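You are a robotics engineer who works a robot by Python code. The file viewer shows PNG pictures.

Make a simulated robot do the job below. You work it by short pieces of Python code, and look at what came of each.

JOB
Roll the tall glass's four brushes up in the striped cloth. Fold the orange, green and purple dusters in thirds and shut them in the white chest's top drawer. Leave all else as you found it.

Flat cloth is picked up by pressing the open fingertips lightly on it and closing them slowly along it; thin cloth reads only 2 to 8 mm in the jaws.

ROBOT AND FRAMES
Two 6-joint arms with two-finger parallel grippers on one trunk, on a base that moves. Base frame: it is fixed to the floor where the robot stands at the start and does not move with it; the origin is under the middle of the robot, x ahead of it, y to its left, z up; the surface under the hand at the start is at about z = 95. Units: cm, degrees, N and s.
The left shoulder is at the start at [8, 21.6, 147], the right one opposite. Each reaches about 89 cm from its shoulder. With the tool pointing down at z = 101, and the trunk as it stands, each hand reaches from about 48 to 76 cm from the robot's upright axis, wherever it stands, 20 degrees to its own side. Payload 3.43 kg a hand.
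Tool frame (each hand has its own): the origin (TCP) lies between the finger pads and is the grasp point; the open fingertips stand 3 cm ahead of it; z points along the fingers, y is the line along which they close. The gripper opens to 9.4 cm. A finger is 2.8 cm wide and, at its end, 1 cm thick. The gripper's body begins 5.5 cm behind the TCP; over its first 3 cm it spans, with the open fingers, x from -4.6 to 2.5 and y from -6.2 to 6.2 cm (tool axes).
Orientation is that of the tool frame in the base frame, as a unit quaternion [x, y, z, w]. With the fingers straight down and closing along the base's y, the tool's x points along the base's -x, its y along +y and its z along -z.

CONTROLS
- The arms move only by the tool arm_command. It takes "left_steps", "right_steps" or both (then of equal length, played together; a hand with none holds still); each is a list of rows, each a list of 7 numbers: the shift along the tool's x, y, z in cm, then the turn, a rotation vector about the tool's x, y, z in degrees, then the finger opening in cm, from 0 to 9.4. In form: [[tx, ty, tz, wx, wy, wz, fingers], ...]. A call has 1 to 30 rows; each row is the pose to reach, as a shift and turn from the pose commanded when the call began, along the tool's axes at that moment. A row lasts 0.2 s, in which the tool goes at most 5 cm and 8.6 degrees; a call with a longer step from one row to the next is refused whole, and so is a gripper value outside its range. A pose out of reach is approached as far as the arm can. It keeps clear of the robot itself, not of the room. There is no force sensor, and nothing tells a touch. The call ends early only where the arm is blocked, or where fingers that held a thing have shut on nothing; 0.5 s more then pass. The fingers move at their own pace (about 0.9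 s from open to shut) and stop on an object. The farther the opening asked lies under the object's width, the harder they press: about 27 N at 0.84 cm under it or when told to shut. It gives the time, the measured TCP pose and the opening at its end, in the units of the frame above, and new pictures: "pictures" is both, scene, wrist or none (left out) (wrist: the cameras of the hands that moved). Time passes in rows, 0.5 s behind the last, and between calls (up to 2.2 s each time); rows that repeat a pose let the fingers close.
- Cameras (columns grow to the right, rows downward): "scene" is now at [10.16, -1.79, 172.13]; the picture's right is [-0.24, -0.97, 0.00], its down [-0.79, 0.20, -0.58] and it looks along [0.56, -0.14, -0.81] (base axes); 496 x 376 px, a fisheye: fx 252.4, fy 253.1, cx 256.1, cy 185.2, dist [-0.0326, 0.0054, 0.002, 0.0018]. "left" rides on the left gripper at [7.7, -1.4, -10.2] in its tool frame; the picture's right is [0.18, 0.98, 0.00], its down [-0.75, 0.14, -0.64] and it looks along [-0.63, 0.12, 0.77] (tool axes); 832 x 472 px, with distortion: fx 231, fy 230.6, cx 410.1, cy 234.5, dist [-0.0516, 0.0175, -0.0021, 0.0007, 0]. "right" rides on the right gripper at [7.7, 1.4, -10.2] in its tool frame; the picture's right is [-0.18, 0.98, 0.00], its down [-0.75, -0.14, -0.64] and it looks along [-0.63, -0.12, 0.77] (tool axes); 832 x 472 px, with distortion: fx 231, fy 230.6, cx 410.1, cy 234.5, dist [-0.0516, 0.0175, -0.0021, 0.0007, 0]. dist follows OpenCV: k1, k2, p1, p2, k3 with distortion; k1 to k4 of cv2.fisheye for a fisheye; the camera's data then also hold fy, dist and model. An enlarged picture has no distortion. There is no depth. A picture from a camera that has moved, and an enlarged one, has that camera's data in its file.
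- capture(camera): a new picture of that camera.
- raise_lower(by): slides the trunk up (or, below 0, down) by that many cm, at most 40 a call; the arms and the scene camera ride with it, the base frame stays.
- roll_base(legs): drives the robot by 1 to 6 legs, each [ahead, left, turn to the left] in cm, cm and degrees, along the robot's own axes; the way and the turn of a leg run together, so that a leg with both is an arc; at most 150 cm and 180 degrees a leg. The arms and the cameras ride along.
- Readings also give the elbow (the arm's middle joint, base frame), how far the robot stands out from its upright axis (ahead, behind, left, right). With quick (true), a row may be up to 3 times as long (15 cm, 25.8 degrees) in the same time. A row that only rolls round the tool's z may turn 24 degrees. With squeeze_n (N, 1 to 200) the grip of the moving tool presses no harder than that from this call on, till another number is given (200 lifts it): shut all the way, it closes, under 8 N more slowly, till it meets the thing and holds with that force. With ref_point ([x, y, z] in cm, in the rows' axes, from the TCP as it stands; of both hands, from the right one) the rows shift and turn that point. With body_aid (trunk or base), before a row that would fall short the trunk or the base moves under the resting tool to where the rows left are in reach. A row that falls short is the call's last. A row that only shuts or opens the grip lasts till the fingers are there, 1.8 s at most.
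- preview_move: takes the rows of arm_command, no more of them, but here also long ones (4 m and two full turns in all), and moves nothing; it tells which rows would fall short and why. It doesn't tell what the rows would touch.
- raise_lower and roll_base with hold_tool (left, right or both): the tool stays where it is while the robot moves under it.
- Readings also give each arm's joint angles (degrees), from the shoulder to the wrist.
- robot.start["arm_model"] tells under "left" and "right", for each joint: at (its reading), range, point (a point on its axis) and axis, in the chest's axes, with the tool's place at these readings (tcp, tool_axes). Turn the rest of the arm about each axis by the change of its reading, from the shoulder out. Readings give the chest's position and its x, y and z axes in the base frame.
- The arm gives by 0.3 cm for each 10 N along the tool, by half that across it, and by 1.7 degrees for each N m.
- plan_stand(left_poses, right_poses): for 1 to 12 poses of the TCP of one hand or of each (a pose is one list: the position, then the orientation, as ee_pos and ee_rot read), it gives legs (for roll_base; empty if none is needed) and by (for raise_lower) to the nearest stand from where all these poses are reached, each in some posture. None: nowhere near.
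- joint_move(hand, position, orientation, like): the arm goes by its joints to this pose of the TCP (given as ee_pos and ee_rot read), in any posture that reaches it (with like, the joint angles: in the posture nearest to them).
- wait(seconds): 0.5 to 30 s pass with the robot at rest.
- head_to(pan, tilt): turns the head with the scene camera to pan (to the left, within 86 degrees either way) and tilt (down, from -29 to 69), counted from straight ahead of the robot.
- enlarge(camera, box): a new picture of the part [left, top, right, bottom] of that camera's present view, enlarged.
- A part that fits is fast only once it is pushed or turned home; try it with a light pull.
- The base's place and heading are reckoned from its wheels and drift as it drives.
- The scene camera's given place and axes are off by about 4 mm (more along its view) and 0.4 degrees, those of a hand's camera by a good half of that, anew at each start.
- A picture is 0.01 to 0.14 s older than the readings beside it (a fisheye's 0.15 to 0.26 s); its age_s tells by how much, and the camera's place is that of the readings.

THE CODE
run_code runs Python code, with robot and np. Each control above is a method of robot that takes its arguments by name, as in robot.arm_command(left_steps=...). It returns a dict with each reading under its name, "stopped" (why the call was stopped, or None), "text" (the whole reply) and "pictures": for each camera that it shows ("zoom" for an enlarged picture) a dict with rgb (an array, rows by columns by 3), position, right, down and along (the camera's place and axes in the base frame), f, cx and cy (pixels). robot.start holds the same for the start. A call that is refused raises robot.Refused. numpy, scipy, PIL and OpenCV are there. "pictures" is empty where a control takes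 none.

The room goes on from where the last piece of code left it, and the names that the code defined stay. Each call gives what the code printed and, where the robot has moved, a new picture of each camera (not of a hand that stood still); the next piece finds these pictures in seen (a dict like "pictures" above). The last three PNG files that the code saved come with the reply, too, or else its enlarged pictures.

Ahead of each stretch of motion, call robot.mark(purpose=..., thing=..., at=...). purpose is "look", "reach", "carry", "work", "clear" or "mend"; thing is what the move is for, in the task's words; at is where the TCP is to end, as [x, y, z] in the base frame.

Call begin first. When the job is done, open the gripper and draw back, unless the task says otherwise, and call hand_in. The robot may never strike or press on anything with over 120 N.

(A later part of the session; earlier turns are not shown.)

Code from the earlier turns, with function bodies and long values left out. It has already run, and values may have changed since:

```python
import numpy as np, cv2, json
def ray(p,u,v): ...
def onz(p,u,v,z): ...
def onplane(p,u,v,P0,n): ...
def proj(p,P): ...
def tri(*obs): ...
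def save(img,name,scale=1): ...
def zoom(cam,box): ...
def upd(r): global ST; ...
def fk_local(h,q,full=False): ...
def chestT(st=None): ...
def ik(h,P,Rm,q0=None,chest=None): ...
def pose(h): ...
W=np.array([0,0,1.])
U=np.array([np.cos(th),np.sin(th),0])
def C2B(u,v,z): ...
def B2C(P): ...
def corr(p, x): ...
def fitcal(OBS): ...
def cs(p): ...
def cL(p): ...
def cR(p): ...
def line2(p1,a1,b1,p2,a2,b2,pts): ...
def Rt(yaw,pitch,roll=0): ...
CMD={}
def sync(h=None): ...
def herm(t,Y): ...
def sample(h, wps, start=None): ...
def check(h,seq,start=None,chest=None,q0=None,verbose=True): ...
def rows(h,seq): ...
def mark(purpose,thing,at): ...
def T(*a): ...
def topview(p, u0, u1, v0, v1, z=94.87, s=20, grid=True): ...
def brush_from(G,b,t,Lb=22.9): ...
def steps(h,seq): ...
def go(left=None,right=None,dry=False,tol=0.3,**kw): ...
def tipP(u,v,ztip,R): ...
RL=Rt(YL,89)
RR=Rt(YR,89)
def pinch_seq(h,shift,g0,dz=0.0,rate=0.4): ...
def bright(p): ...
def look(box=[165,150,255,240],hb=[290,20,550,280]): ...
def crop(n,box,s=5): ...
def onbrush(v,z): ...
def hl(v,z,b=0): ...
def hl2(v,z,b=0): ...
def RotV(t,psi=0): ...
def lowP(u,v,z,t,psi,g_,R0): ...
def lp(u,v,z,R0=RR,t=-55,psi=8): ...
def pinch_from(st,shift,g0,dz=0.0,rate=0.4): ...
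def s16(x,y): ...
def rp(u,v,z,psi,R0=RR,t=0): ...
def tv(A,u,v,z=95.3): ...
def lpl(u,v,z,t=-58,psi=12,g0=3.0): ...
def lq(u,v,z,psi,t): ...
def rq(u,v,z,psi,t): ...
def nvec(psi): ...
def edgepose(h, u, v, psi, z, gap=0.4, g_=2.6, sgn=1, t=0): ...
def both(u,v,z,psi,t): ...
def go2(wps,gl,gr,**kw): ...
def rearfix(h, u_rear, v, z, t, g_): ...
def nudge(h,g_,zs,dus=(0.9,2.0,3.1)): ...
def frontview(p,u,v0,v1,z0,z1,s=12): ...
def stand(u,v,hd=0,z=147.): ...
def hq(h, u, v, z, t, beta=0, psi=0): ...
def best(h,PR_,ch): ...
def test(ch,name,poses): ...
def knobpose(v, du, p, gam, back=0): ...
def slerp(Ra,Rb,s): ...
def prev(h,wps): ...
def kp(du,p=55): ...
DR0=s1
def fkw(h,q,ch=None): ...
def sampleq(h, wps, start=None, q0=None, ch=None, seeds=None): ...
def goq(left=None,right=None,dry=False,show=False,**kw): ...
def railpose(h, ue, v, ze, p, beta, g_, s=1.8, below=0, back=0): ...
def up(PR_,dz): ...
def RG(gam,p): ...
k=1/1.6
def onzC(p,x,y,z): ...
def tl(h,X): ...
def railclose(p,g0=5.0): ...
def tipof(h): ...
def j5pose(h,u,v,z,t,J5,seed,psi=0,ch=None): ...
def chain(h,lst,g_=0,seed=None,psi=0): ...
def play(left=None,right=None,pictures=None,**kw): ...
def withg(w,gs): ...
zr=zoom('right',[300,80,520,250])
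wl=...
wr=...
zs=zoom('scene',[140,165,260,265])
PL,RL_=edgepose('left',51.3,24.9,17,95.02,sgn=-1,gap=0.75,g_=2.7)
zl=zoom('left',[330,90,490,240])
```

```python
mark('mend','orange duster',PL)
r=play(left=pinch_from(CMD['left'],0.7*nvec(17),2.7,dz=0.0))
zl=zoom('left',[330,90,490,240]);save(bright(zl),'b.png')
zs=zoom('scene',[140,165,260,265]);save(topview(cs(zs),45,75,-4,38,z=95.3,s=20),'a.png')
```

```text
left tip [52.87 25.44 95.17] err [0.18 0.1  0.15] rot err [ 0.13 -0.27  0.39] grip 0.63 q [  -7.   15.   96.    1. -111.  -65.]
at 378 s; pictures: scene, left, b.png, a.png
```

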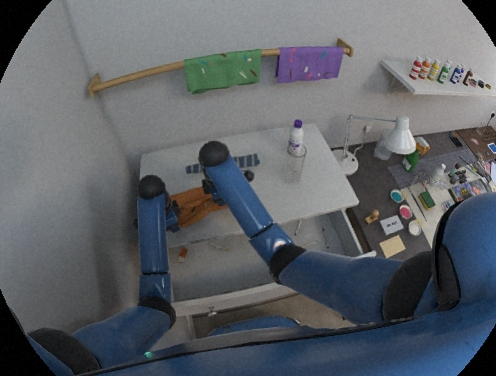

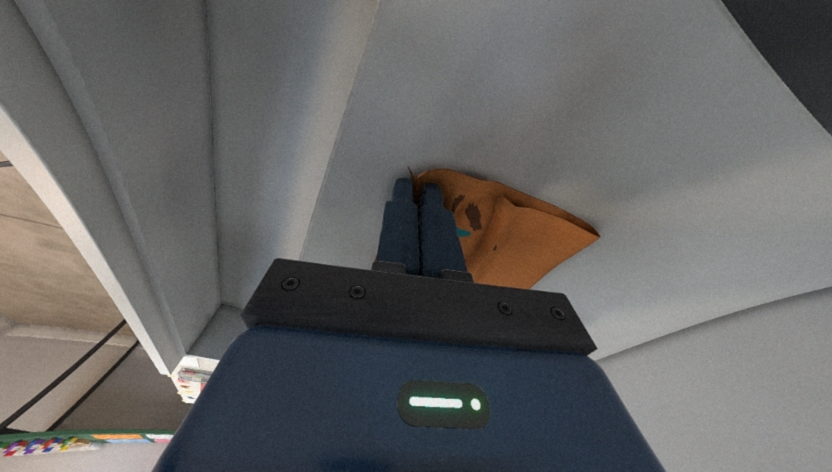

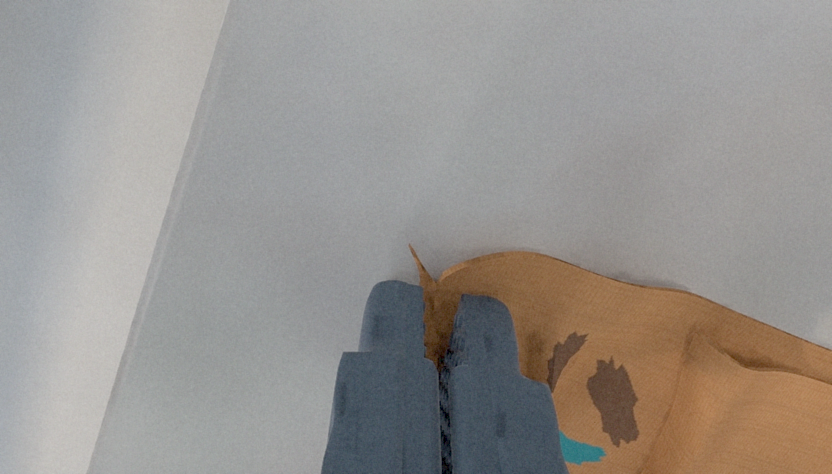

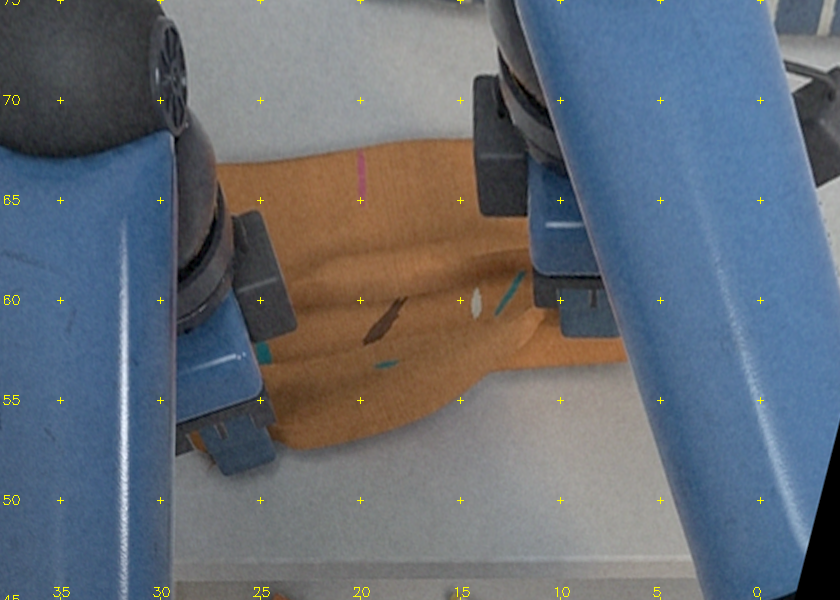

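```python
wl=[(2,*lq(53.6,25.7,97.2,13,-3),0),(2,*lq(55.6,26.1,99.4,8,-3),0),(2,*lq(58.6,26.5,100.0,4,0),0),(2,*lq(61.4,26.7,99.0,2,4),0),(2,*lq(63.3,26.8,97.1,2,7),0)]
wr=[(2,*rq(56.5,8.2,100.5,0,-3),0),(2,*rq(58.0,8.1,101.0,0,-2),0),(2,*rq(60.6,7.9,100.9,0,1),0),(2,*rq(63.3,7.8,99.4,0,4),0),(2,*rq(65.1,7.7,97.0,0,6),0)]
mark('work','orange duster',wr[-1][1])
r=go(left=wl,right=wr)
zs=zoom('scene',[140,155,260,255]);save(topview(cs(zs),50,80,-4,38,z=96,s=20),'a.png')
zl=zoom('left',[300,80,520,250]);zr=zoom('right',[300,80,520,250]);save(bright(zl),'b.png');save(bright(zr),'c.png')
```

```text
left tip [63.62 26.9  97.06] err [ 0.31  0.07 -0.04] rot err [ 0.15 -0.29 -0.04] grip 0.22 q [  -4.   38.   62.    2. -107.  -83.]
right tip [65.14  7.68 96.95] err [ 0.06 -0.03 -0.05] rot err [ 0.18  0.28 -0.19] grip 0.22 q [-18.  49.  42.   3. -96. -72.]
at 380 s; pictures: scene, right, left, a.png, b.png, c.png
```

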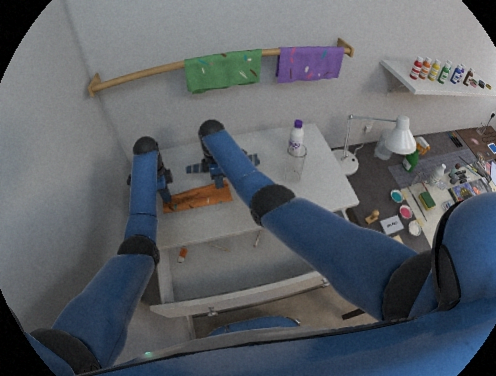

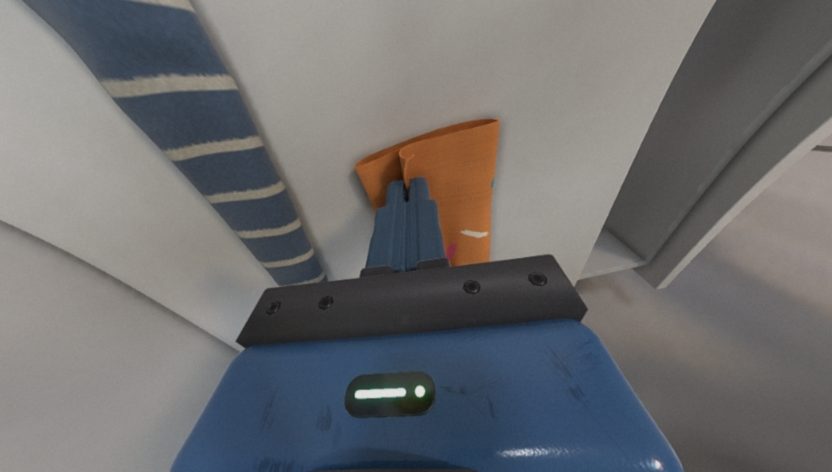

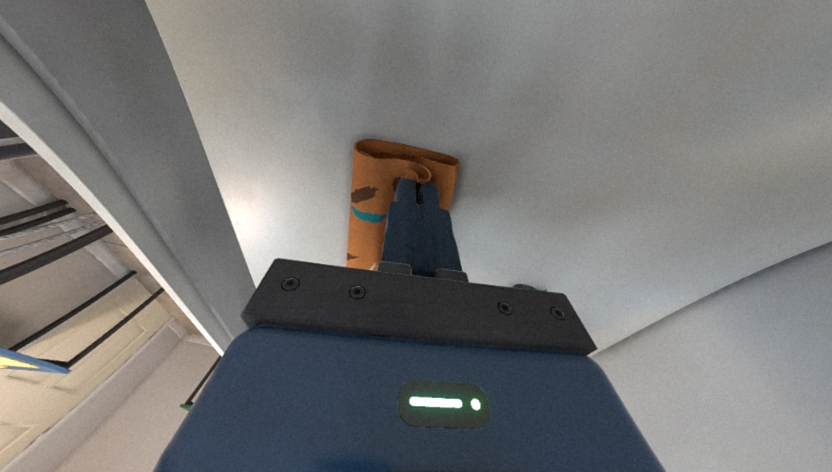

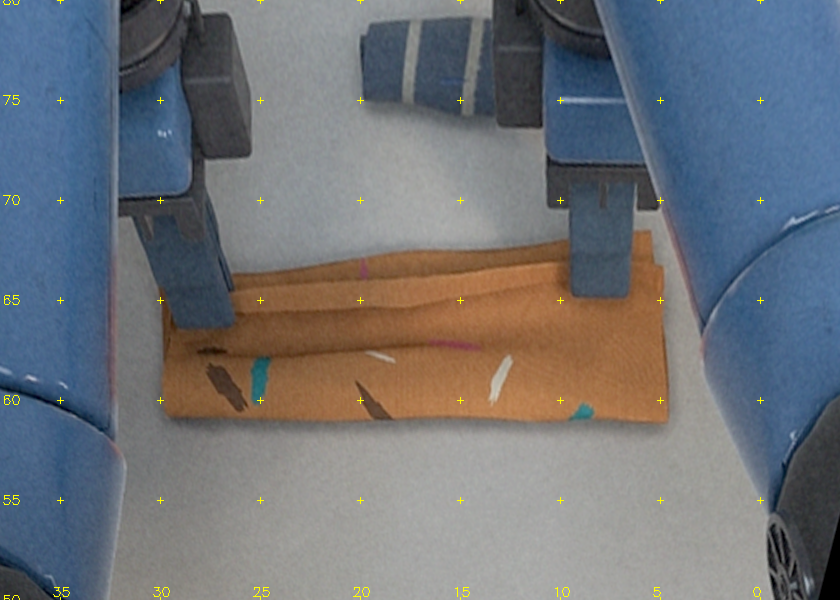

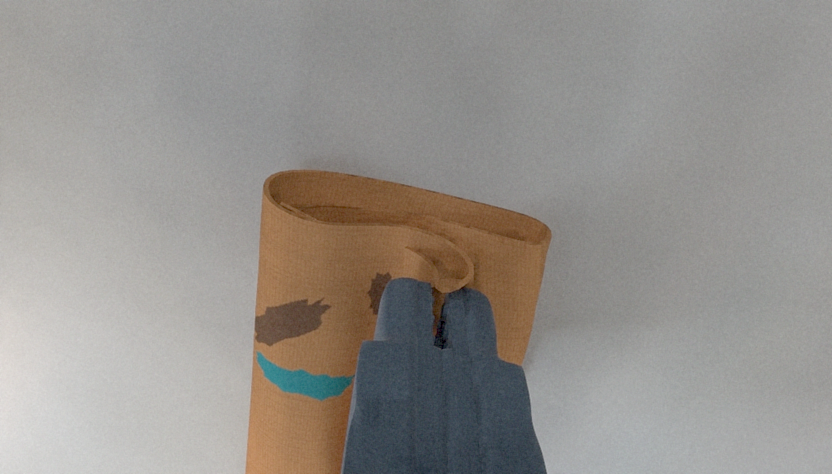

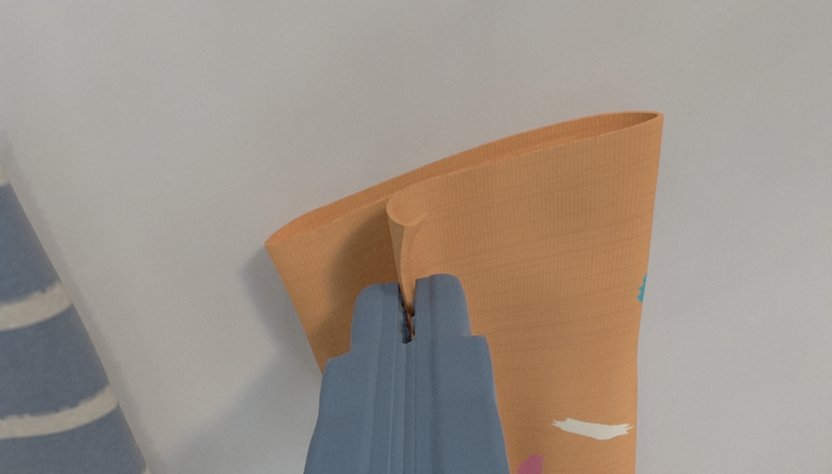

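```python
def nearf(h,u,v,z,t,g_,psi=0):
    R=RotV(t,psi)@(RL if h=='left' else RR);n=RotV(t,psi)@U
    return C2B(u,v,z)+n*g_/2-3*R[:,2],R
wl=[(1,*nearf('left',62.9,26.8,97.15,7,1.0),1.0),(2,*nearf('left',61.4,26.8,97.0,5,2.6),2.6),(1,*nearf('left',61.3,26.8,96.6,5,2.6),2.6),(2,*nearf('left',62.6,26.8,96.4,3,2.6),2.6),(4,*nearf('left',66.0,26.8,96.35,0,2.6),2.6)]
wr=[(1,*nearf('right',64.7,7.7,97.0,6,1.0),1.0),(2,*nearf('right',63.6,7.7,96.8,4,2.6),2.6),(1,*nearf('right',63.6,7.7,96.4,4,2.6),2.6),(2,*nearf('right',64.5,7.7,96.25,2,2.6),2.6),(4,*nearf('right',67.0,7.7,96.2,0,2.6),2.6)]
go(left=wl,right=wr,dry=True)
mark('work','orange duster',wr[-1][1])
r=go(left=wl,right=wr)
zs=zoom('scene',[140,155,260,255]);save(topview(cs(zs),50,80,-4,38,z=95.8,s=20),'a.png')
zl=zoom('left',[300,80,520,250]);zr=zoom('right',[300,80,520,250]);save(bright(zl),'b.png');save(bright(zr),'c.png')
```

```text
left n 10 step 1.1 cm 2.0 deg, ik err 0.00, joint step 3 
   qmin [  -4.   35.    0.   57.    1. -107.  -86.] qmax [ -4.  41.   0.  67.   2. -97. -85.] end [ -4.  41.   0.  57.   1. -97. -86.] 
   elbow end [ 37.  27. 119.] min z elbow/wrist 117.0 120.0
right n 10 step 0.8 cm 1.2 deg, ik err 0.00, joint step 3 
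   qmin [-18.  46.   0.  36.   1. -97. -72.] qmax [-18.  51.   0.  47.   3. -87. -72.] end [-18.  51.   0.  36.   1. -87. -72.] 
   elbow end [ 38.  -5. 125.] min z elbow/wrist 122.0 120.0
left tip [67.55 27.1  96.33] err [ 0.28  0.29 -0.02] rot err [-0.13  0.14  0.41] grip 2.63 q [ -4.  41.  56.   1. -97. -86.]
right tip [68.29  7.57 96.15] err [-0.   -0.12 -0.05] rot err [-0.18  0.37 -0.23] grip 2.59 q [-18.  52.  35.   1. -87. -72.]
at 383 s; pictures: scene, right, left, a.png, b.png, c.png
```

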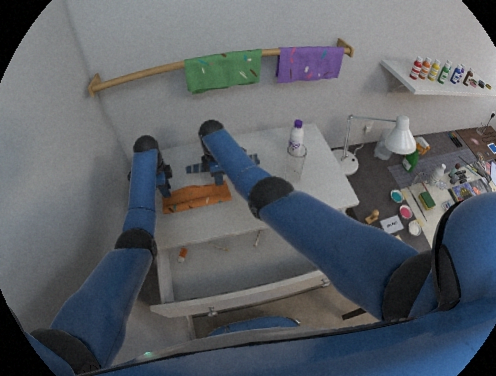

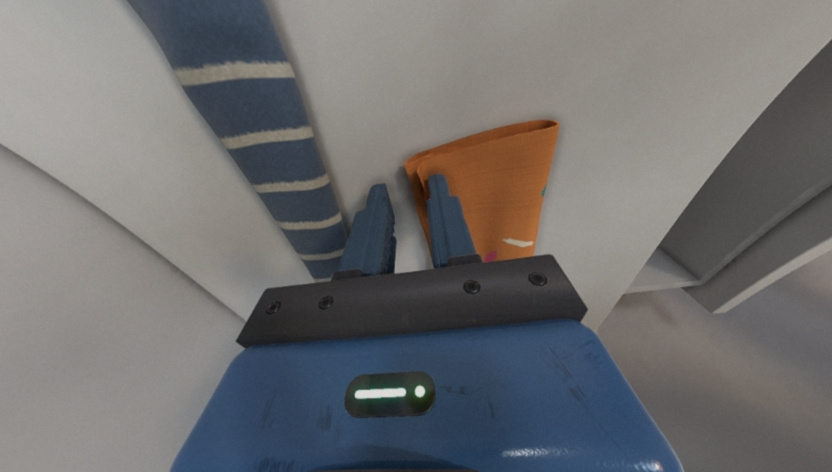

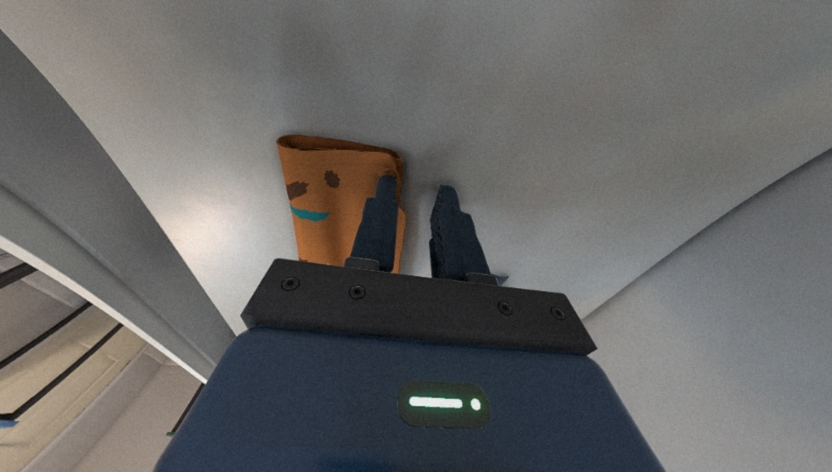

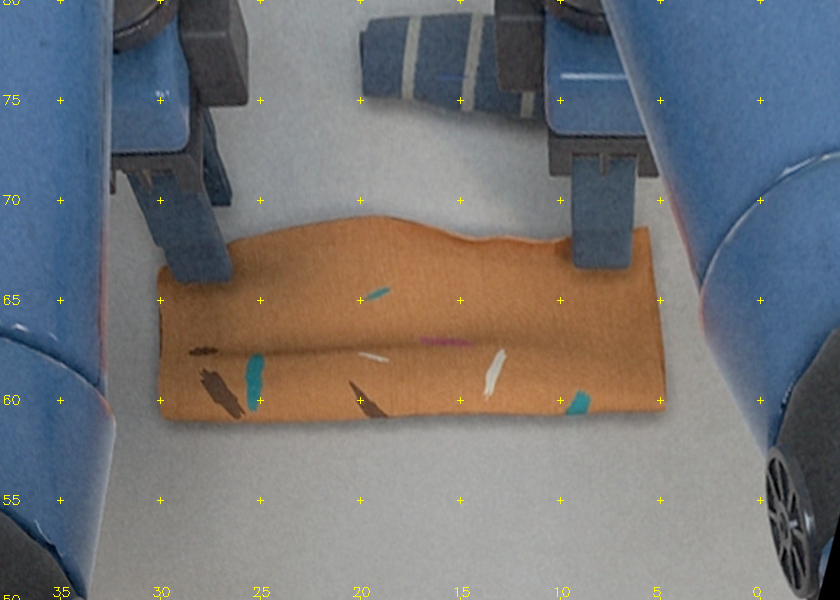

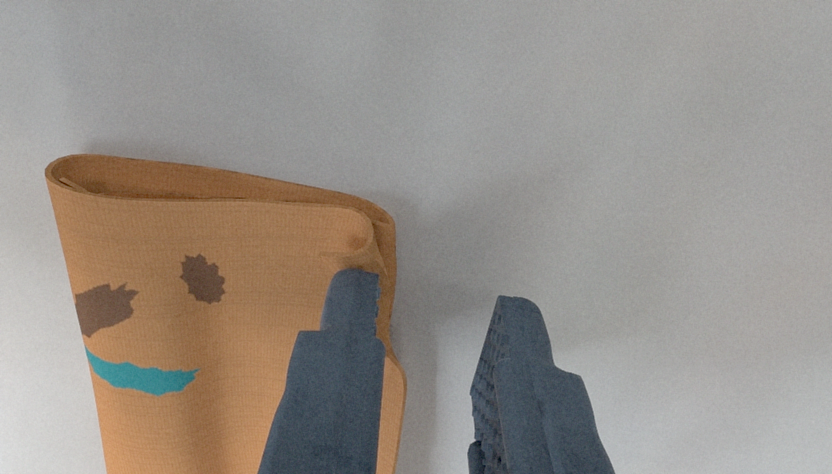

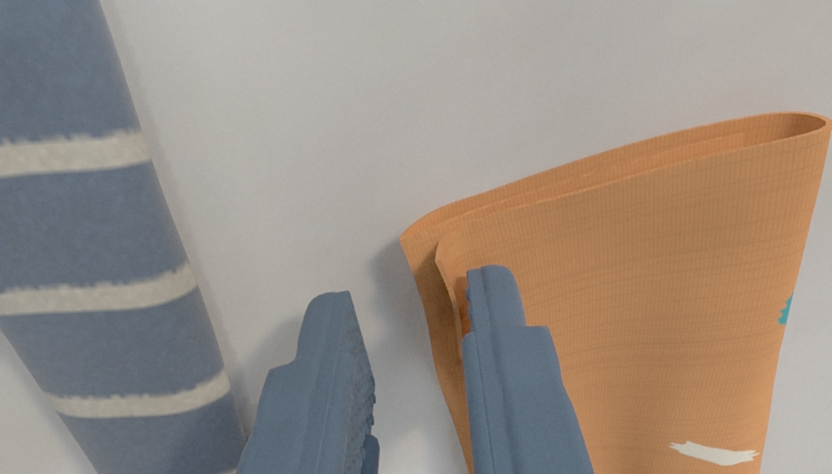

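```python
wl=[(2,*nearf('left',65.6,26.9,97.1,2,3.2),3.2),(2,*nearf('left',64.2,26.9,96.9,4,3.7),3.7),(3,*nearf('left',64.1,26.9,95.42,4,3.7),3.7)]
wr=[(2,*nearf('right',66.7,7.9,96.8,2,2.9),2.9),(2,*nearf('right',66.1,8.0,96.6,4,3.1),3.1),(3,*nearf('right',66.1,8.0,95.42,4,3.1),3.1)]
mark('reach','orange duster',wr[-1][1])
r=go(left=wl,right=wr)
zl=zoom('left',[300,80,520,250]);zr=zoom('right',[300,80,520,250]);save(bright(zl),'b.png');save(bright(zr),'c.png')
```

```text
left tip [66.17 27.2  95.35] err [0.22 0.27 0.06] rot err [ 0.29 -0.55  0.37] grip 3.74 q [ -4.  41.  54.   1. -98. -86.]
right tip [67.63  7.86 95.33] err [-0.03 -0.11  0.02] rot err [-0.41  0.03 -0.27] grip 3.11 q [-18.  59.  18.   2. -81. -72.]
at 385 s; pictures: scene, right, left, b.png, c.png
```

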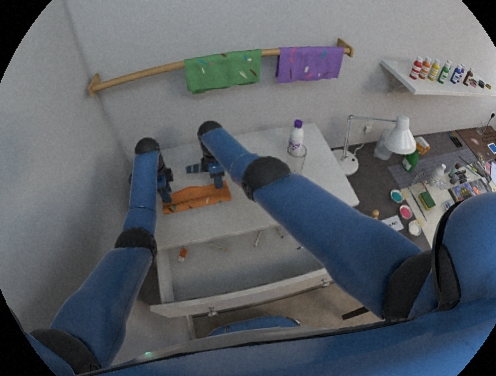

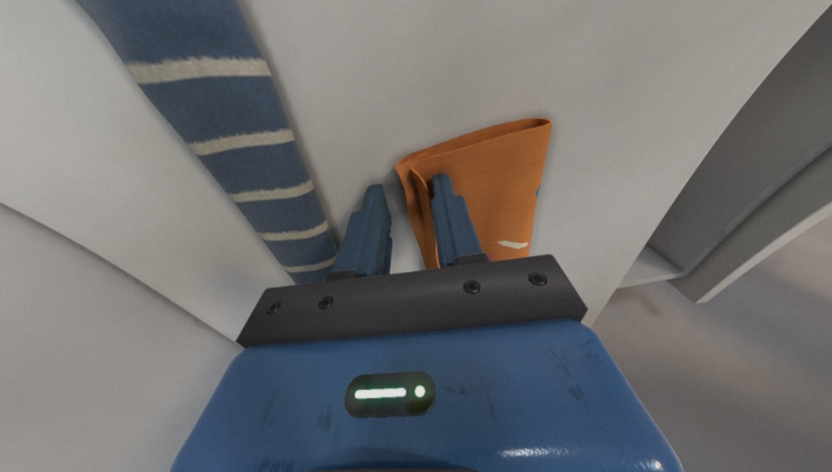

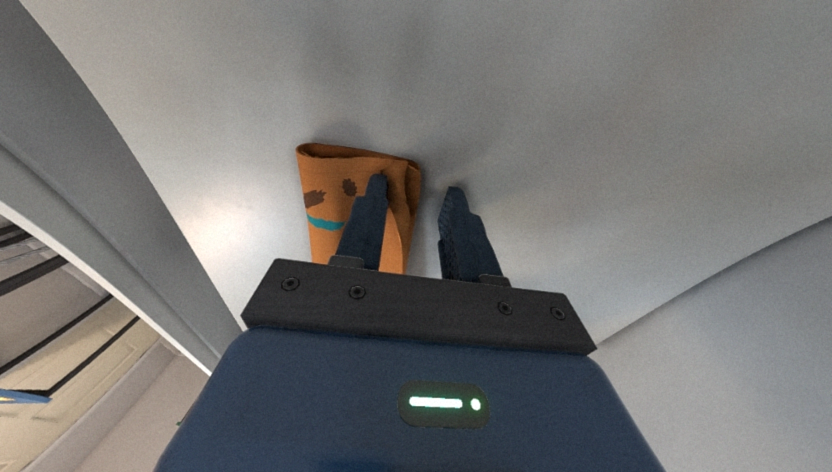

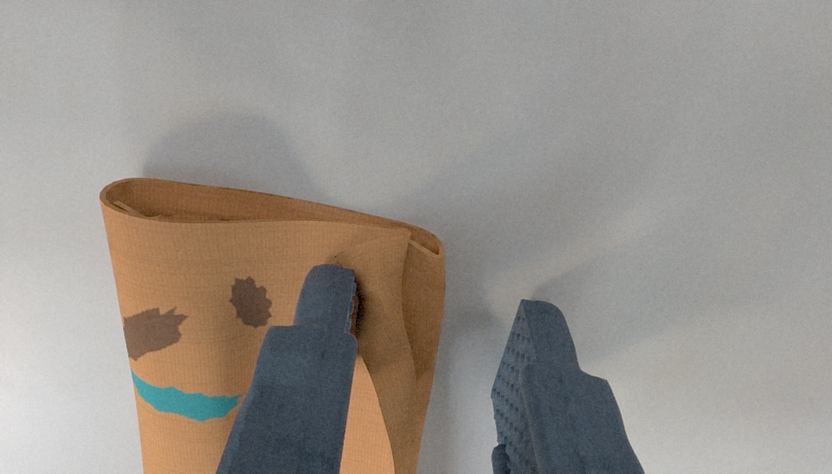

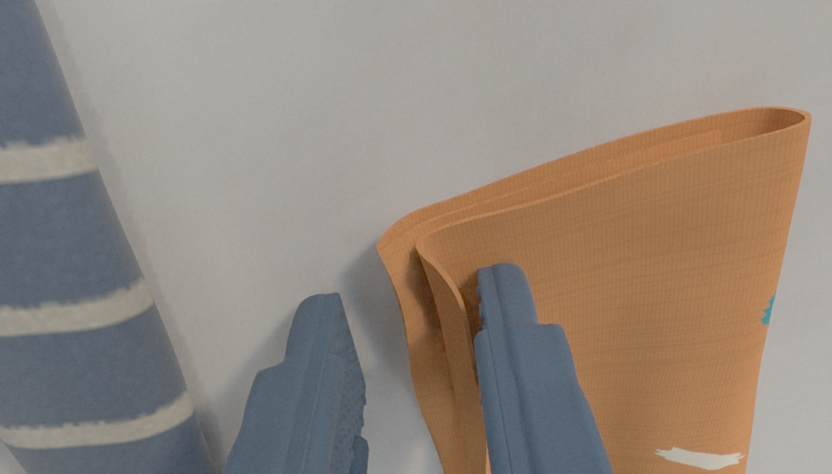

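```python
def stackpinch(h,u,v,g0,z=95.22,t0=4,psi=0):
    gs=list(np.arange(g0-0.4,1.25,-0.4))+[0.7,0,0,0];out=[(*nearf(h,u,v,z+0.08,t0*0.6,g0,psi),g0)]
    for i,g_ in enumerate(gs):
        gl_=max(gs[i-1] if i else g0,0.8);f_=(g0-gl_)/(g0-0.8)
        out.append((*nearf(h,u+0.25*f_,v,z+0.08*(1-f_),t0*0.6*(1-f_),gl_,psi),float(g_)))
    return out
mark('reach','orange duster',CMD['right'][0])
r=play(left=stackpinch('left',64.1,26.9,3.7),right=stackpinch('right',66.1,8.0,3.1))
zl=zoom('left',[300,80,520,250]);zr=zoom('right',[300,80,520,250]);save(bright(zl),'b.png');save(bright(zr),'c.png')
zs=zoom('scene',[140,155,260,255]);save(topview(cs(zs),50,80,-4,38,z=95.8,s=20),'a.png')
```

```text
left tip [65.04 27.16 95.49] err [0.29 0.23 0.27] rot err [ 0.09 -0.44  0.34] grip 0.85 q [ -4.  36.  64.   1. -99. -86.]
right tip [66.66  7.89 95.33] err [-0.08 -0.1   0.11] rot err [-0.18  0.37 -0.23] grip 0.55 q [-18.  48.  42.   1. -90. -71.]
at 387 s; pictures: scene, right, left, b.png, c.png, a.png
```

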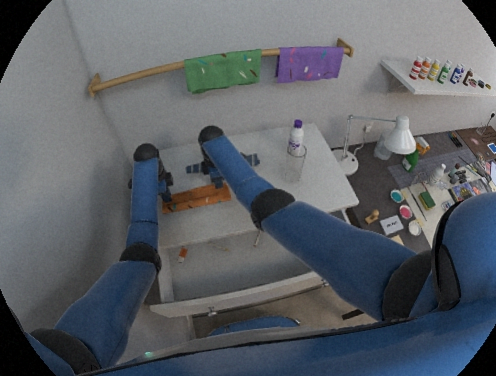

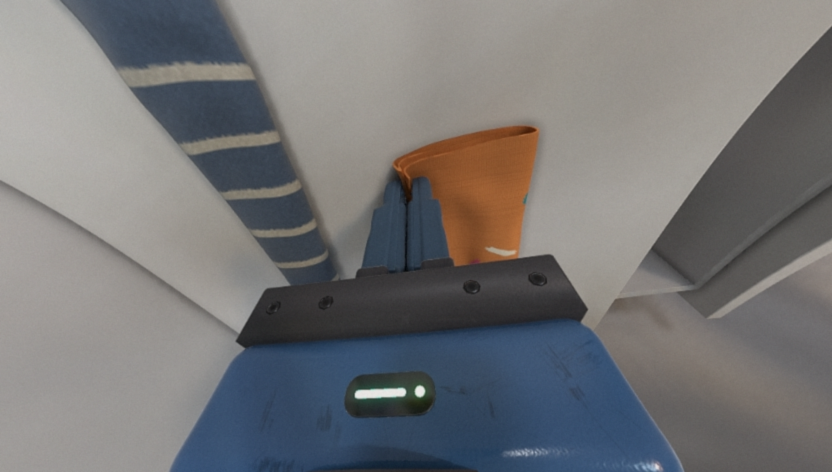

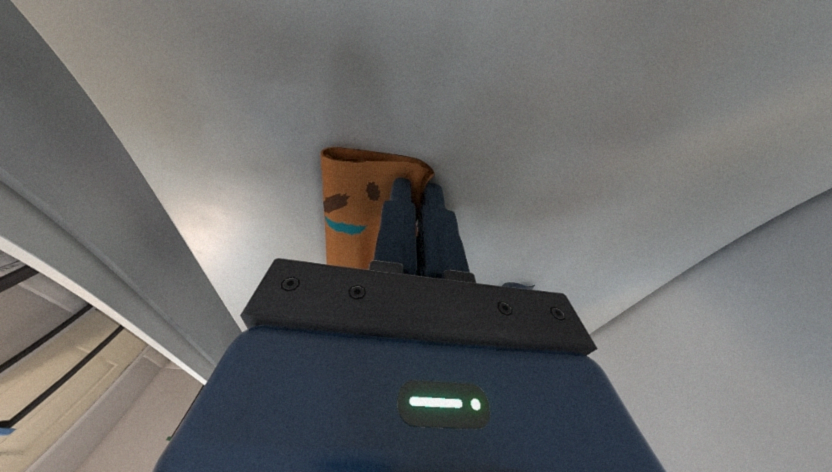

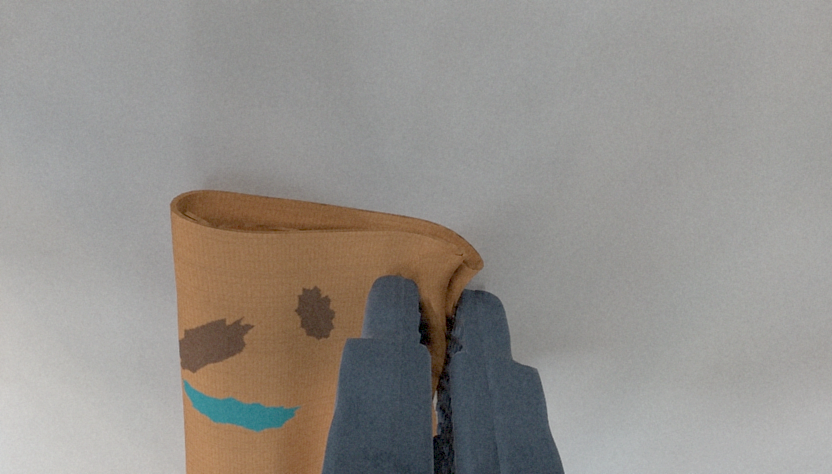

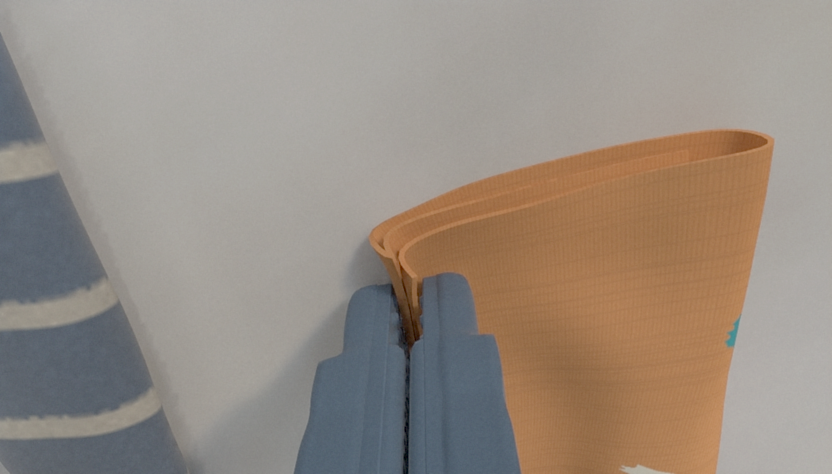

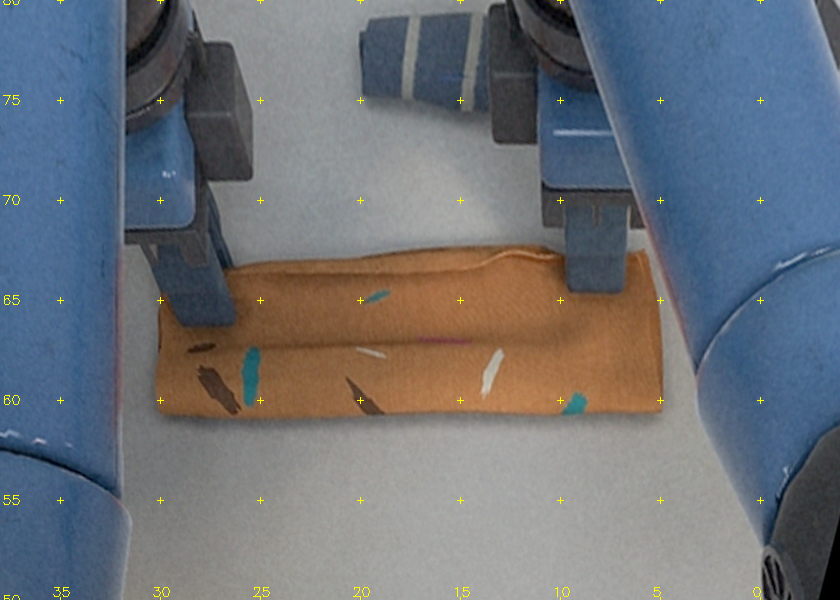

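```python
tL,tR=tipof('left'),tipof('right');SEP=tL[1]-tR[1];print(tL,tR,SEP)
VL2=20.3;VR2=VL2-SEP+0.1
wl=[(2,*lq(tL[0]-0.5,tL[1],97.6,0,-3),0),(3,*lq(60.5,tL[1]-0.5,103,0,-12),0),(4,*lq(52,23.5,106,0,-24),0),(4,*lq(42,VL2,103.5,0,-24),0),(2,*lq(40.6,VL2,99,0,-18),0)]
wr=[(2,*rq(tR[0]-0.6,tR[1],97.8,0,-3),0),(3,*rq(61.3,tR[1]-0.4,103.8,0,-12),0),(4,*rq(52.3,23.5-SEP+0.1,107,0,-24),0),(4,*rq(42,VR2,104.5,0,-24),0),(2,*rq(40.6,VR2,100,0,-18),0)]
go(left=wl,right=wr,dry=True)
mark('carry','orange duster',wr[-1][1])
r=go(left=wl,right=wr)
zs=zoom('scene',[170,200,330,320]);save(bright(zs),'a.png',1.6)
zl=zoom('left',[250,0,750,290]);zr=zoom('right',[80,0,580,290]);save(bright(zl),'b.png');save(bright(zr),'c.png')
```

```text
[64.75 26.9  95.22] [66.75  8.   95.22] 18.9
left n 15 step 3.2 cm 3.9 deg, ik err 0.00, joint step 9 
   qmin [ -25.  -10.    0.   67.   -9. -109.  -86.] qmax [  -4.   34.    0.  136.    1. -101.  -69.] end [ -24.  -10.    0.  131.   -6. -104.  -69.] 
   elbow end [  9.  32. 108.] min z elbow/wrist 108.0 120.0
right n 15 step 3.3 cm 3.9 deg, ik err 0.00, joint step 12 
   qmin [ -29.   -8.    0.   47.  -11. -111.  -71.] qmax [-19.  46.   0. 136.   1. -91. -66.] end [ -28.   -8.    0.  131.   -8. -106.  -66.] 
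   elbow end [  7. -13. 108.] min z elbow/wrist 108.0 120.0
left tip [40.81 20.41 98.83] err [ 0.2   0.08 -0.17] rot err [ 0.08 -0.26  0.3 ] grip 0.37 q [ -24.  -10.  130.   -7. -103.  -69.]
right tip [ 40.63   1.47 100.03] err [ 0.03 -0.03  0.03] rot err [-0.02  0.12 -0.2 ] grip 0.3 q [ -28.   -8.  131.   -8. -107.  -66.]
at 391 s; pictures: scene, right, left, a.png, b.png, c.png
```

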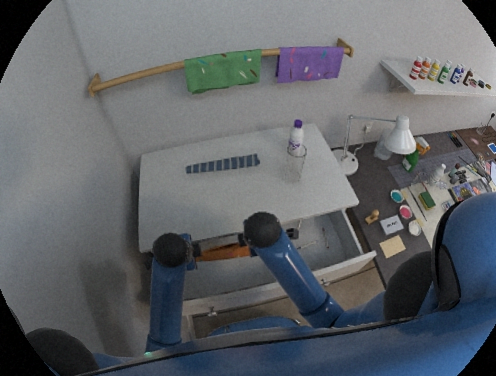

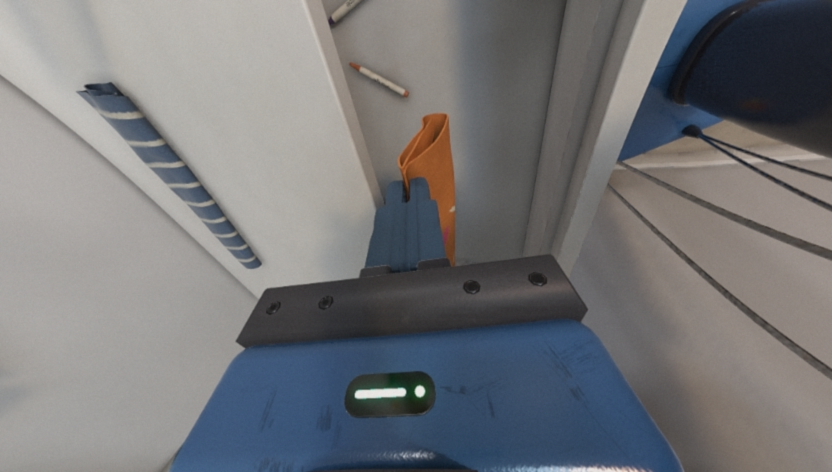

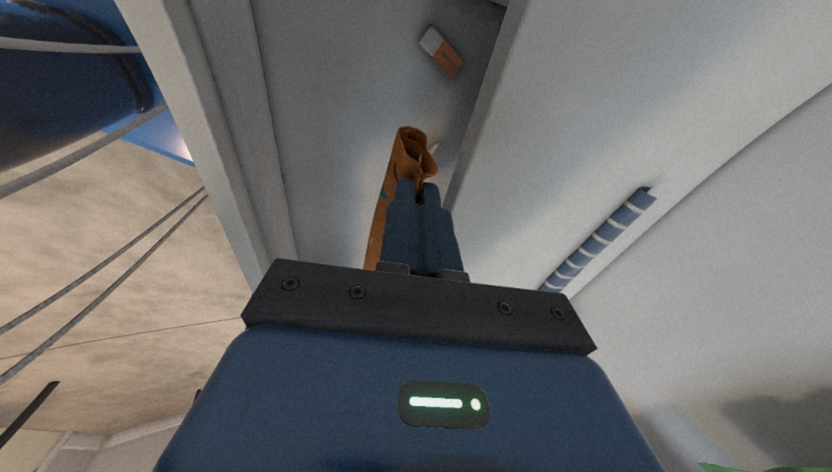

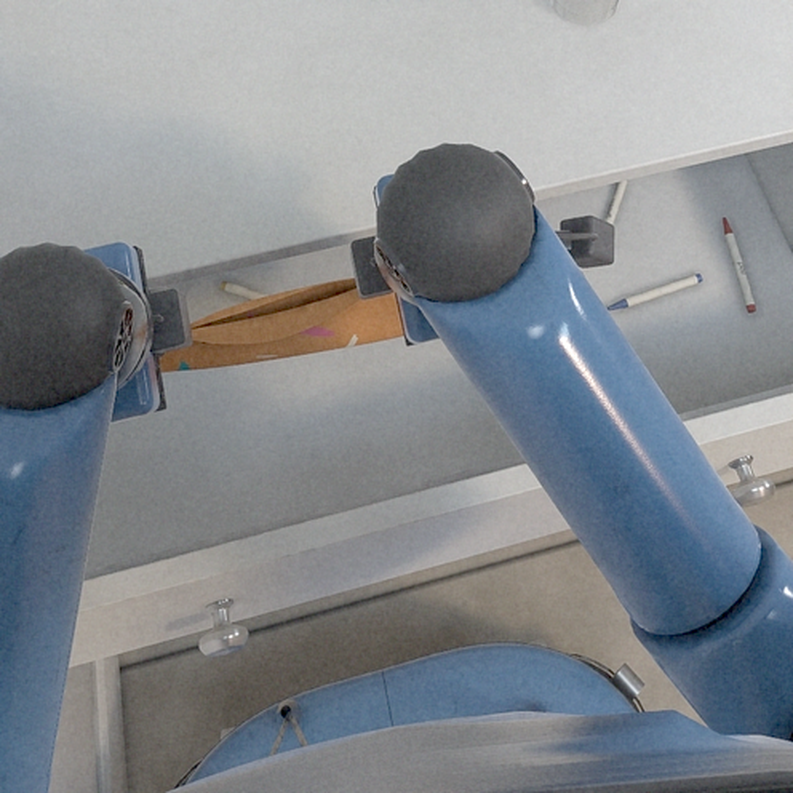

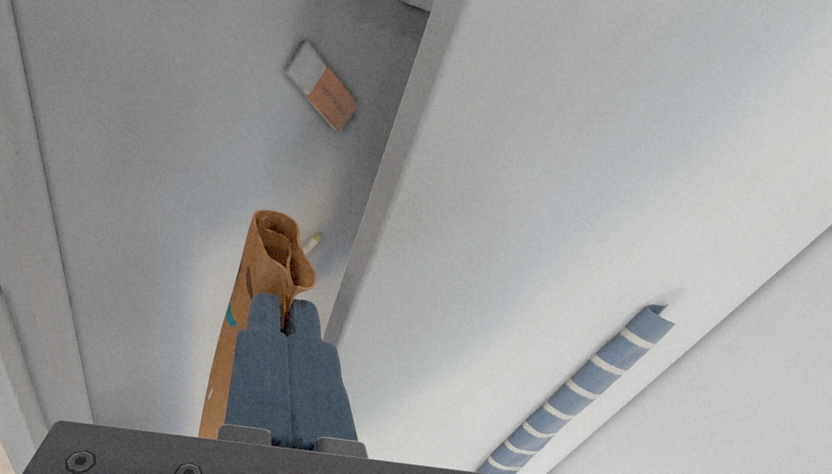

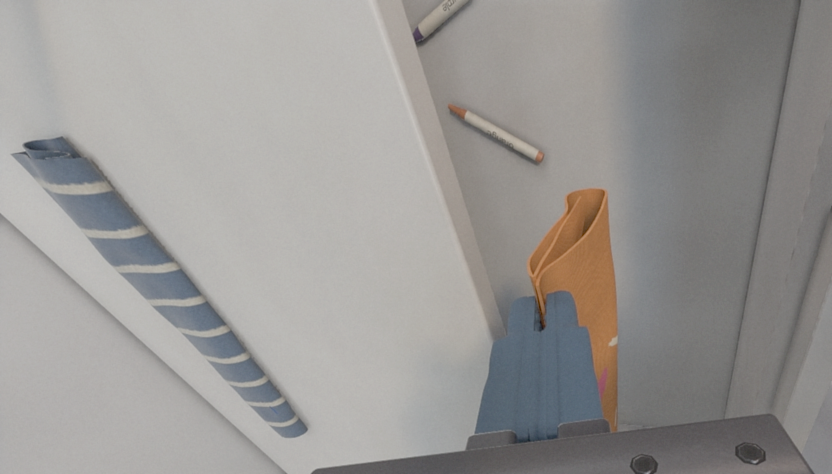

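```python
print('orange crayon end',T((cs(DR0),377*k,262*k),(cR(zr),540,157)))
print('yellow end',T((cs(DR0),249*k,257*k),(cL(zl),317,240)))
print('eraser seam',T((cs(DR0),163*k,303*k),(cL(zl),317,82)))
pl=robot.capture(camera='left')['pictures']['left'];pr=robot.capture(camera='right')['pictures']['right']
def onu(p,x,y,u):
    o,d=ray(p,x,y);o2=B2C(o);d2=B2C(o+d)-o2;return (o2+d2*(u-o2[0])/d2[0]).round(1)
for z in (76,77): print('floor/front wall',z,onzC(cR(pr),548,100,z).round(1),onzC(cL(pl),267,130,z).round(1))
print('inner wall top',[onu(cR(pr),577,100,u) for u in (29.3,29.8)],'face top inner',onu(cR(pr),605,100,28.5),'face top outer',onu(cR(pr),643,100,26.7))
print('slab edge',onzC(cR(pr),335,60,94.9).round(1),onu(cR(pr),346,60,47.1))
save(topview(cR(pr),22,62,-25,15,z=76.3,s=16),'a.png');save(topview(cL(pl),22,62,5,45,z=76.3,s=16),'b.png')
```

```text
orange crayon end (array([48.1 , -0.71, 76.83]), [0.09, 0.09])
yellow end (array([52.44, 16.59, 78.84]), [0.28, 0.28])
eraser seam (array([47.81, 28.  , 81.39]), [0.34, 0.34])
floor/front wall 76 [29.8  2.4 76. ] [29.2 16.  76. ]
floor/front wall 77 [29.9  2.1 77. ] [29.4 16.3 77. ]
inner wall top [array([29.3, -0.3, 87.7]), array([29.8, -0.8, 89.8])] face top inner [28.5 -1.  91.5] face top outer [26.7 -1.  92.3]
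slab edge [46.2 -6.5 94.9] [47.1 -6.3 92. ]
at 391 s; pictures: a.png, b.png
```

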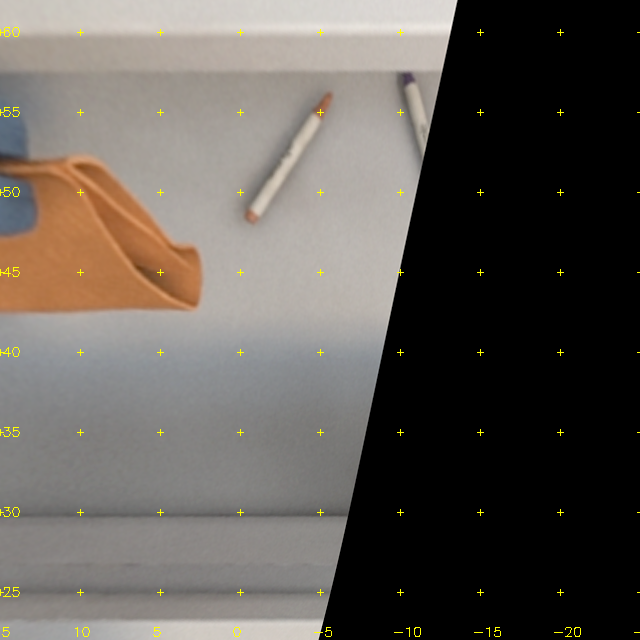

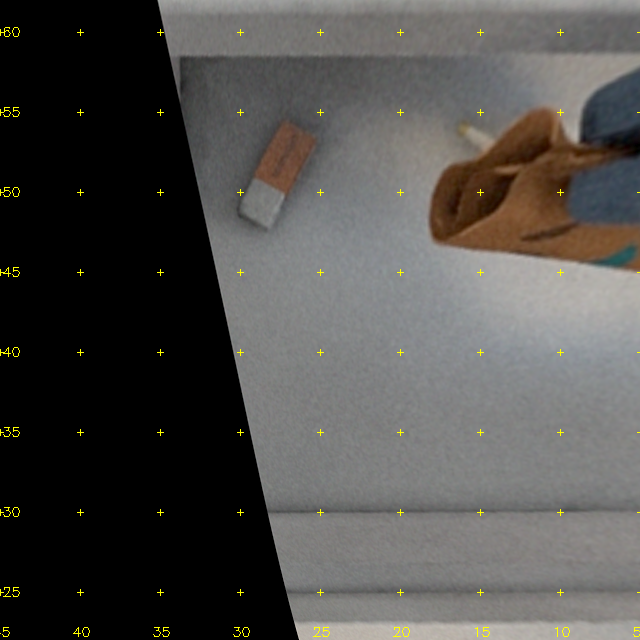

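```python
def clr(P,R):
    pts=[]
    for s0,s1,hw in ((8.5,15,6.2),(15,20,4.7)):
        for s in np.arange(s0,s1+.01,0.5):
            for y in (-hw,hw):
                for x in (-4.6,2.5): pts.append(B2C(P+R@[x,y,3-s]))
    c=B2C(P-20.5*R[:,2]);pts+= [c+5.4*np.array([np.cos(a),0,np.sin(a)]) for a in np.linspace(0,6.28,24)]
    pts=np.array(pts)
    def box(u0,u1,z0,z1):
        du=np.maximum(u0-pts[:,0],pts[:,0]-u1);dz=np.maximum(z0-pts[:,2],pts[:,2]-z1)
        return np.where((du<0)&(dz<0),np.maximum(du,dz),np.hypot(np.maximum(du,0),np.maximum(dz,0))).min()
    return round(box(47.1,93,92.5,95),1),round(min(box(26.6,28.6,72,92.4),box(28,30,72,90)),1)
for u,z,t in ((41.5,92,-22),(43.5,86,-30),(44,84.5,-31),(42,82,-22),(40,80,-14),(38.2,78.4,-7),(37,78,-2),(36,78,2),(35.5,78,5)):
    print(u,z,t,clr(*rq(u,1,z,0,t)),ik('right',*rq(u,1.5,z,0,t))[1].__round__(2))
wl=[(3,*lq(41.4,VL2,91.5,0,-22),0),(3,*lq(43.5,VL2,85.2,0,-30),0)]
wr=[(3,*rq(41.6,VR2,92.7,0,-22),0),(3,*rq(43.8,VR2,86.3,0,-30),0)]
print([clr(p,r_) for p,r_,_ in sample('left',wl)],[clr(p,r_) for p,r_,_ in sample('right',wr)])
zr0=zr
mark('carry','orange duster',wr[-1][1])
r=go(left=wl,right=wr)
zl=zoom('left',[250,0,750,290]);zr=zoom('right',[80,0,580,290]);save(bright(zl),'b.png');save(bright(zr),'c.png')
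```

```text
41.5 92 -22 (np.float64(7.8), np.float64(6.5)) 0.0
43.5 86 -30 (np.float64(2.8), np.float64(3.5)) 0.0
44 84.5 -31 (np.float64(2.1), np.float64(2.9)) 0.0
42 82 -22 (np.float64(2.5), np.float64(1.9)) 0.0
40 80 -14 (np.float64(3.7), np.float64(1.1)) 0.0
38.2 78.4 -7 (np.float64(4.4), np.float64(0.5)) 0.0
37 78 -2 (np.float64(4.4), np.float64(0.4)) 0.0
36 78 2 (np.float64(4.4), np.float64(0.1)) 0.0
35.5 78 5 (np.float64(4.1), np.float64(0.1)) 0.0
[(np.float64(13.0), np.float64(11.7)), (np.float64(10.1), np.float64(8.7)), (np.float64(7.4), np.float64(6.0)), (np.float64(5.0), np.float64(4.6)), (np.float64(3.1), np.float64(3.5)), (np.float64(2.5), np.float64(3.1))] [(np.float64(14.0), np.float64(12.8)), (np.float64(11.1), np.float64(9.8)), (np.float64(8.4), np.float64(7.1)), (np.float64(5.9), np.float64(5.3)), (np.float64(3.7), np.float64(4.3)), (np.float64(2.8), np.float64(3.9))]
left tip [43.72 20.53 85.11] err [ 0.22  0.21 -0.1 ] rot err [ 0.1  -0.31  0.01] grip 0.37 q [-25. -16. 107. -13. -63. -62.]
right tip [43.78  1.43 86.32] err [-0.02 -0.06  0.02] rot err [-0.25  0.2  -0.13] grip 0.3 q [-29. -15. 108. -14. -67. -59.]
at 394 s; pictures: scene, right, left, b.png, c.png
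```

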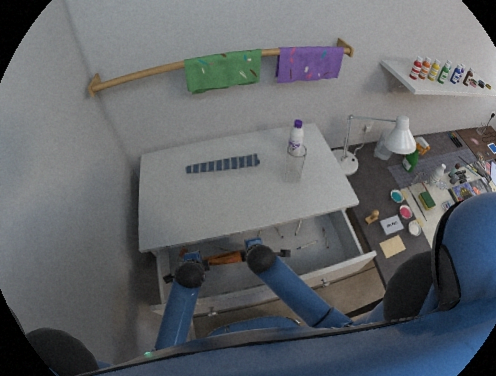

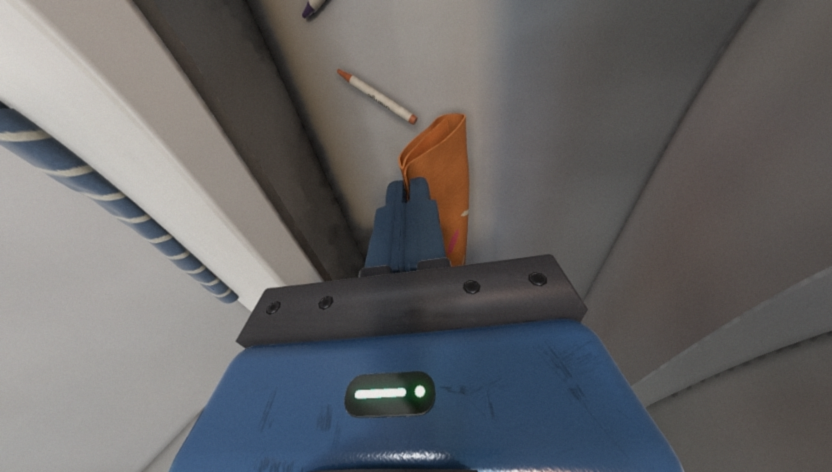

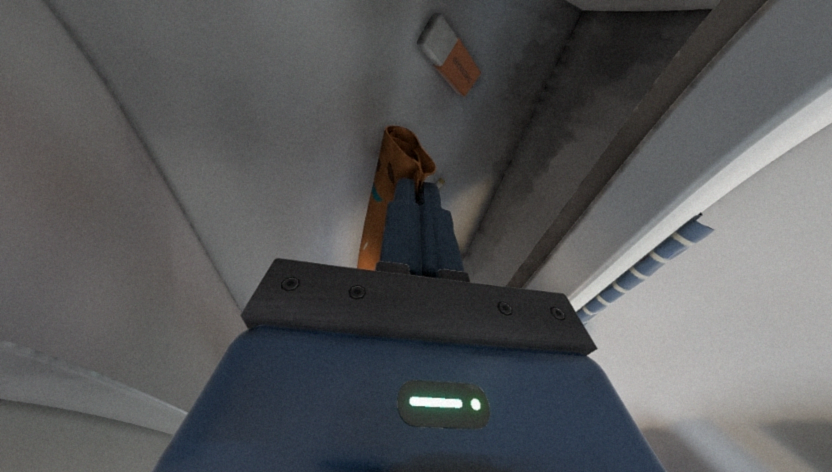

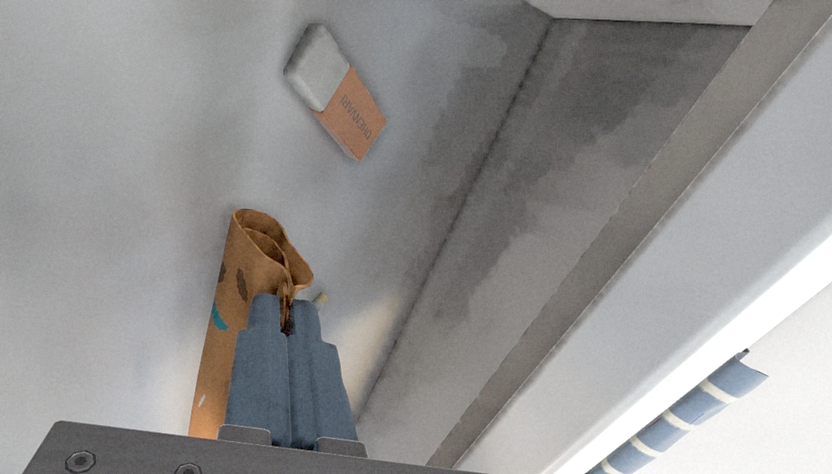

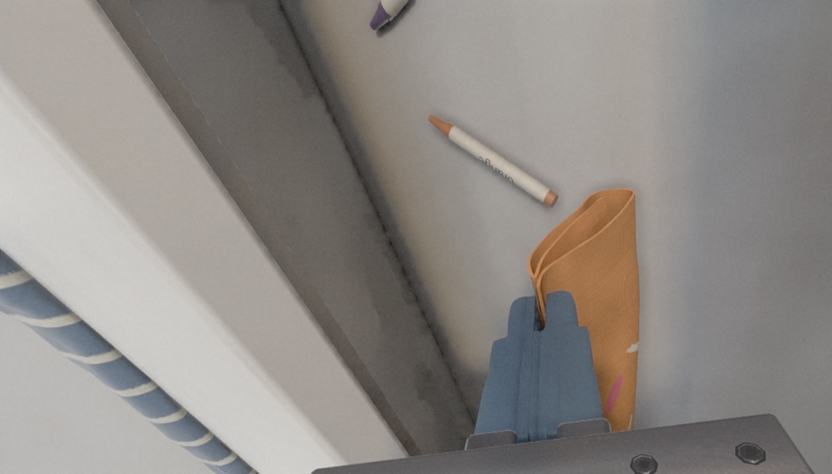

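```python
print('crayon tip',T((cR(zr0),449,106),(cR(zr),430,117)),'end',T((cR(zr0),541,158),(cR(zr),553,200),(cs(DR0),377*k,262*k)))
print('bottom loop right',T((cR(zr0),590,190),(cR(zr),615,190)) )
for u,z,t in ((45.2,84.5,-35),(45.0,83.2,-32),(43.3,81.3,-23),(41.2,79.3,-13),(39.2,78.0,-5),(38,78,-1),(37,78,3)):
    print(u,z,t,clr(*rq(u,1,z,0,t)))
P,R=pose('right')
for x,y in ((586,196),(632,192),(530,268)):
    o,d=ray(cR(zr),x,y);o2=B2C(o);d2=B2C(o+d)-o2;print([(o2+d2*(v-o2[1])/d2[1]).round(1) for v in (-1.7,-1.2)])
```

```text
crayon tip (array([55.45, -5.64, 77.32]), [0.01, 0.01]) end (array([47.91, -0.69, 77.26]), [0.04, 0.03, 0.07])
bottom loop right (array([43.98,  0.64, 77.31]), [1.67, 1.67])
45.2 84.5 -35 (np.float64(1.7), np.float64(3.0))
45.0 83.2 -32 (np.float64(1.3), np.float64(2.9))
43.3 81.3 -23 (np.float64(1.7), np.float64(2.6))
41.2 79.3 -13 (np.float64(2.5), np.float64(2.3))
39.2 78.0 -5 (np.float64(2.9), np.float64(1.9))
38 78 -1 (np.float64(3.2), np.float64(1.6))
37 78 3 (np.float64(3.1), np.float64(1.3))
[array([44.3, -1.7, 80.3]), array([45.1, -1.2, 78.6])]
[array([42.1, -1.7, 80.1]), array([42.8, -1.2, 78.3])]
[array([42.9, -1.7, 87.7]), array([43.6, -1.2, 86.8])]
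at 394 s; pictures: none, as the robot has not moved
```

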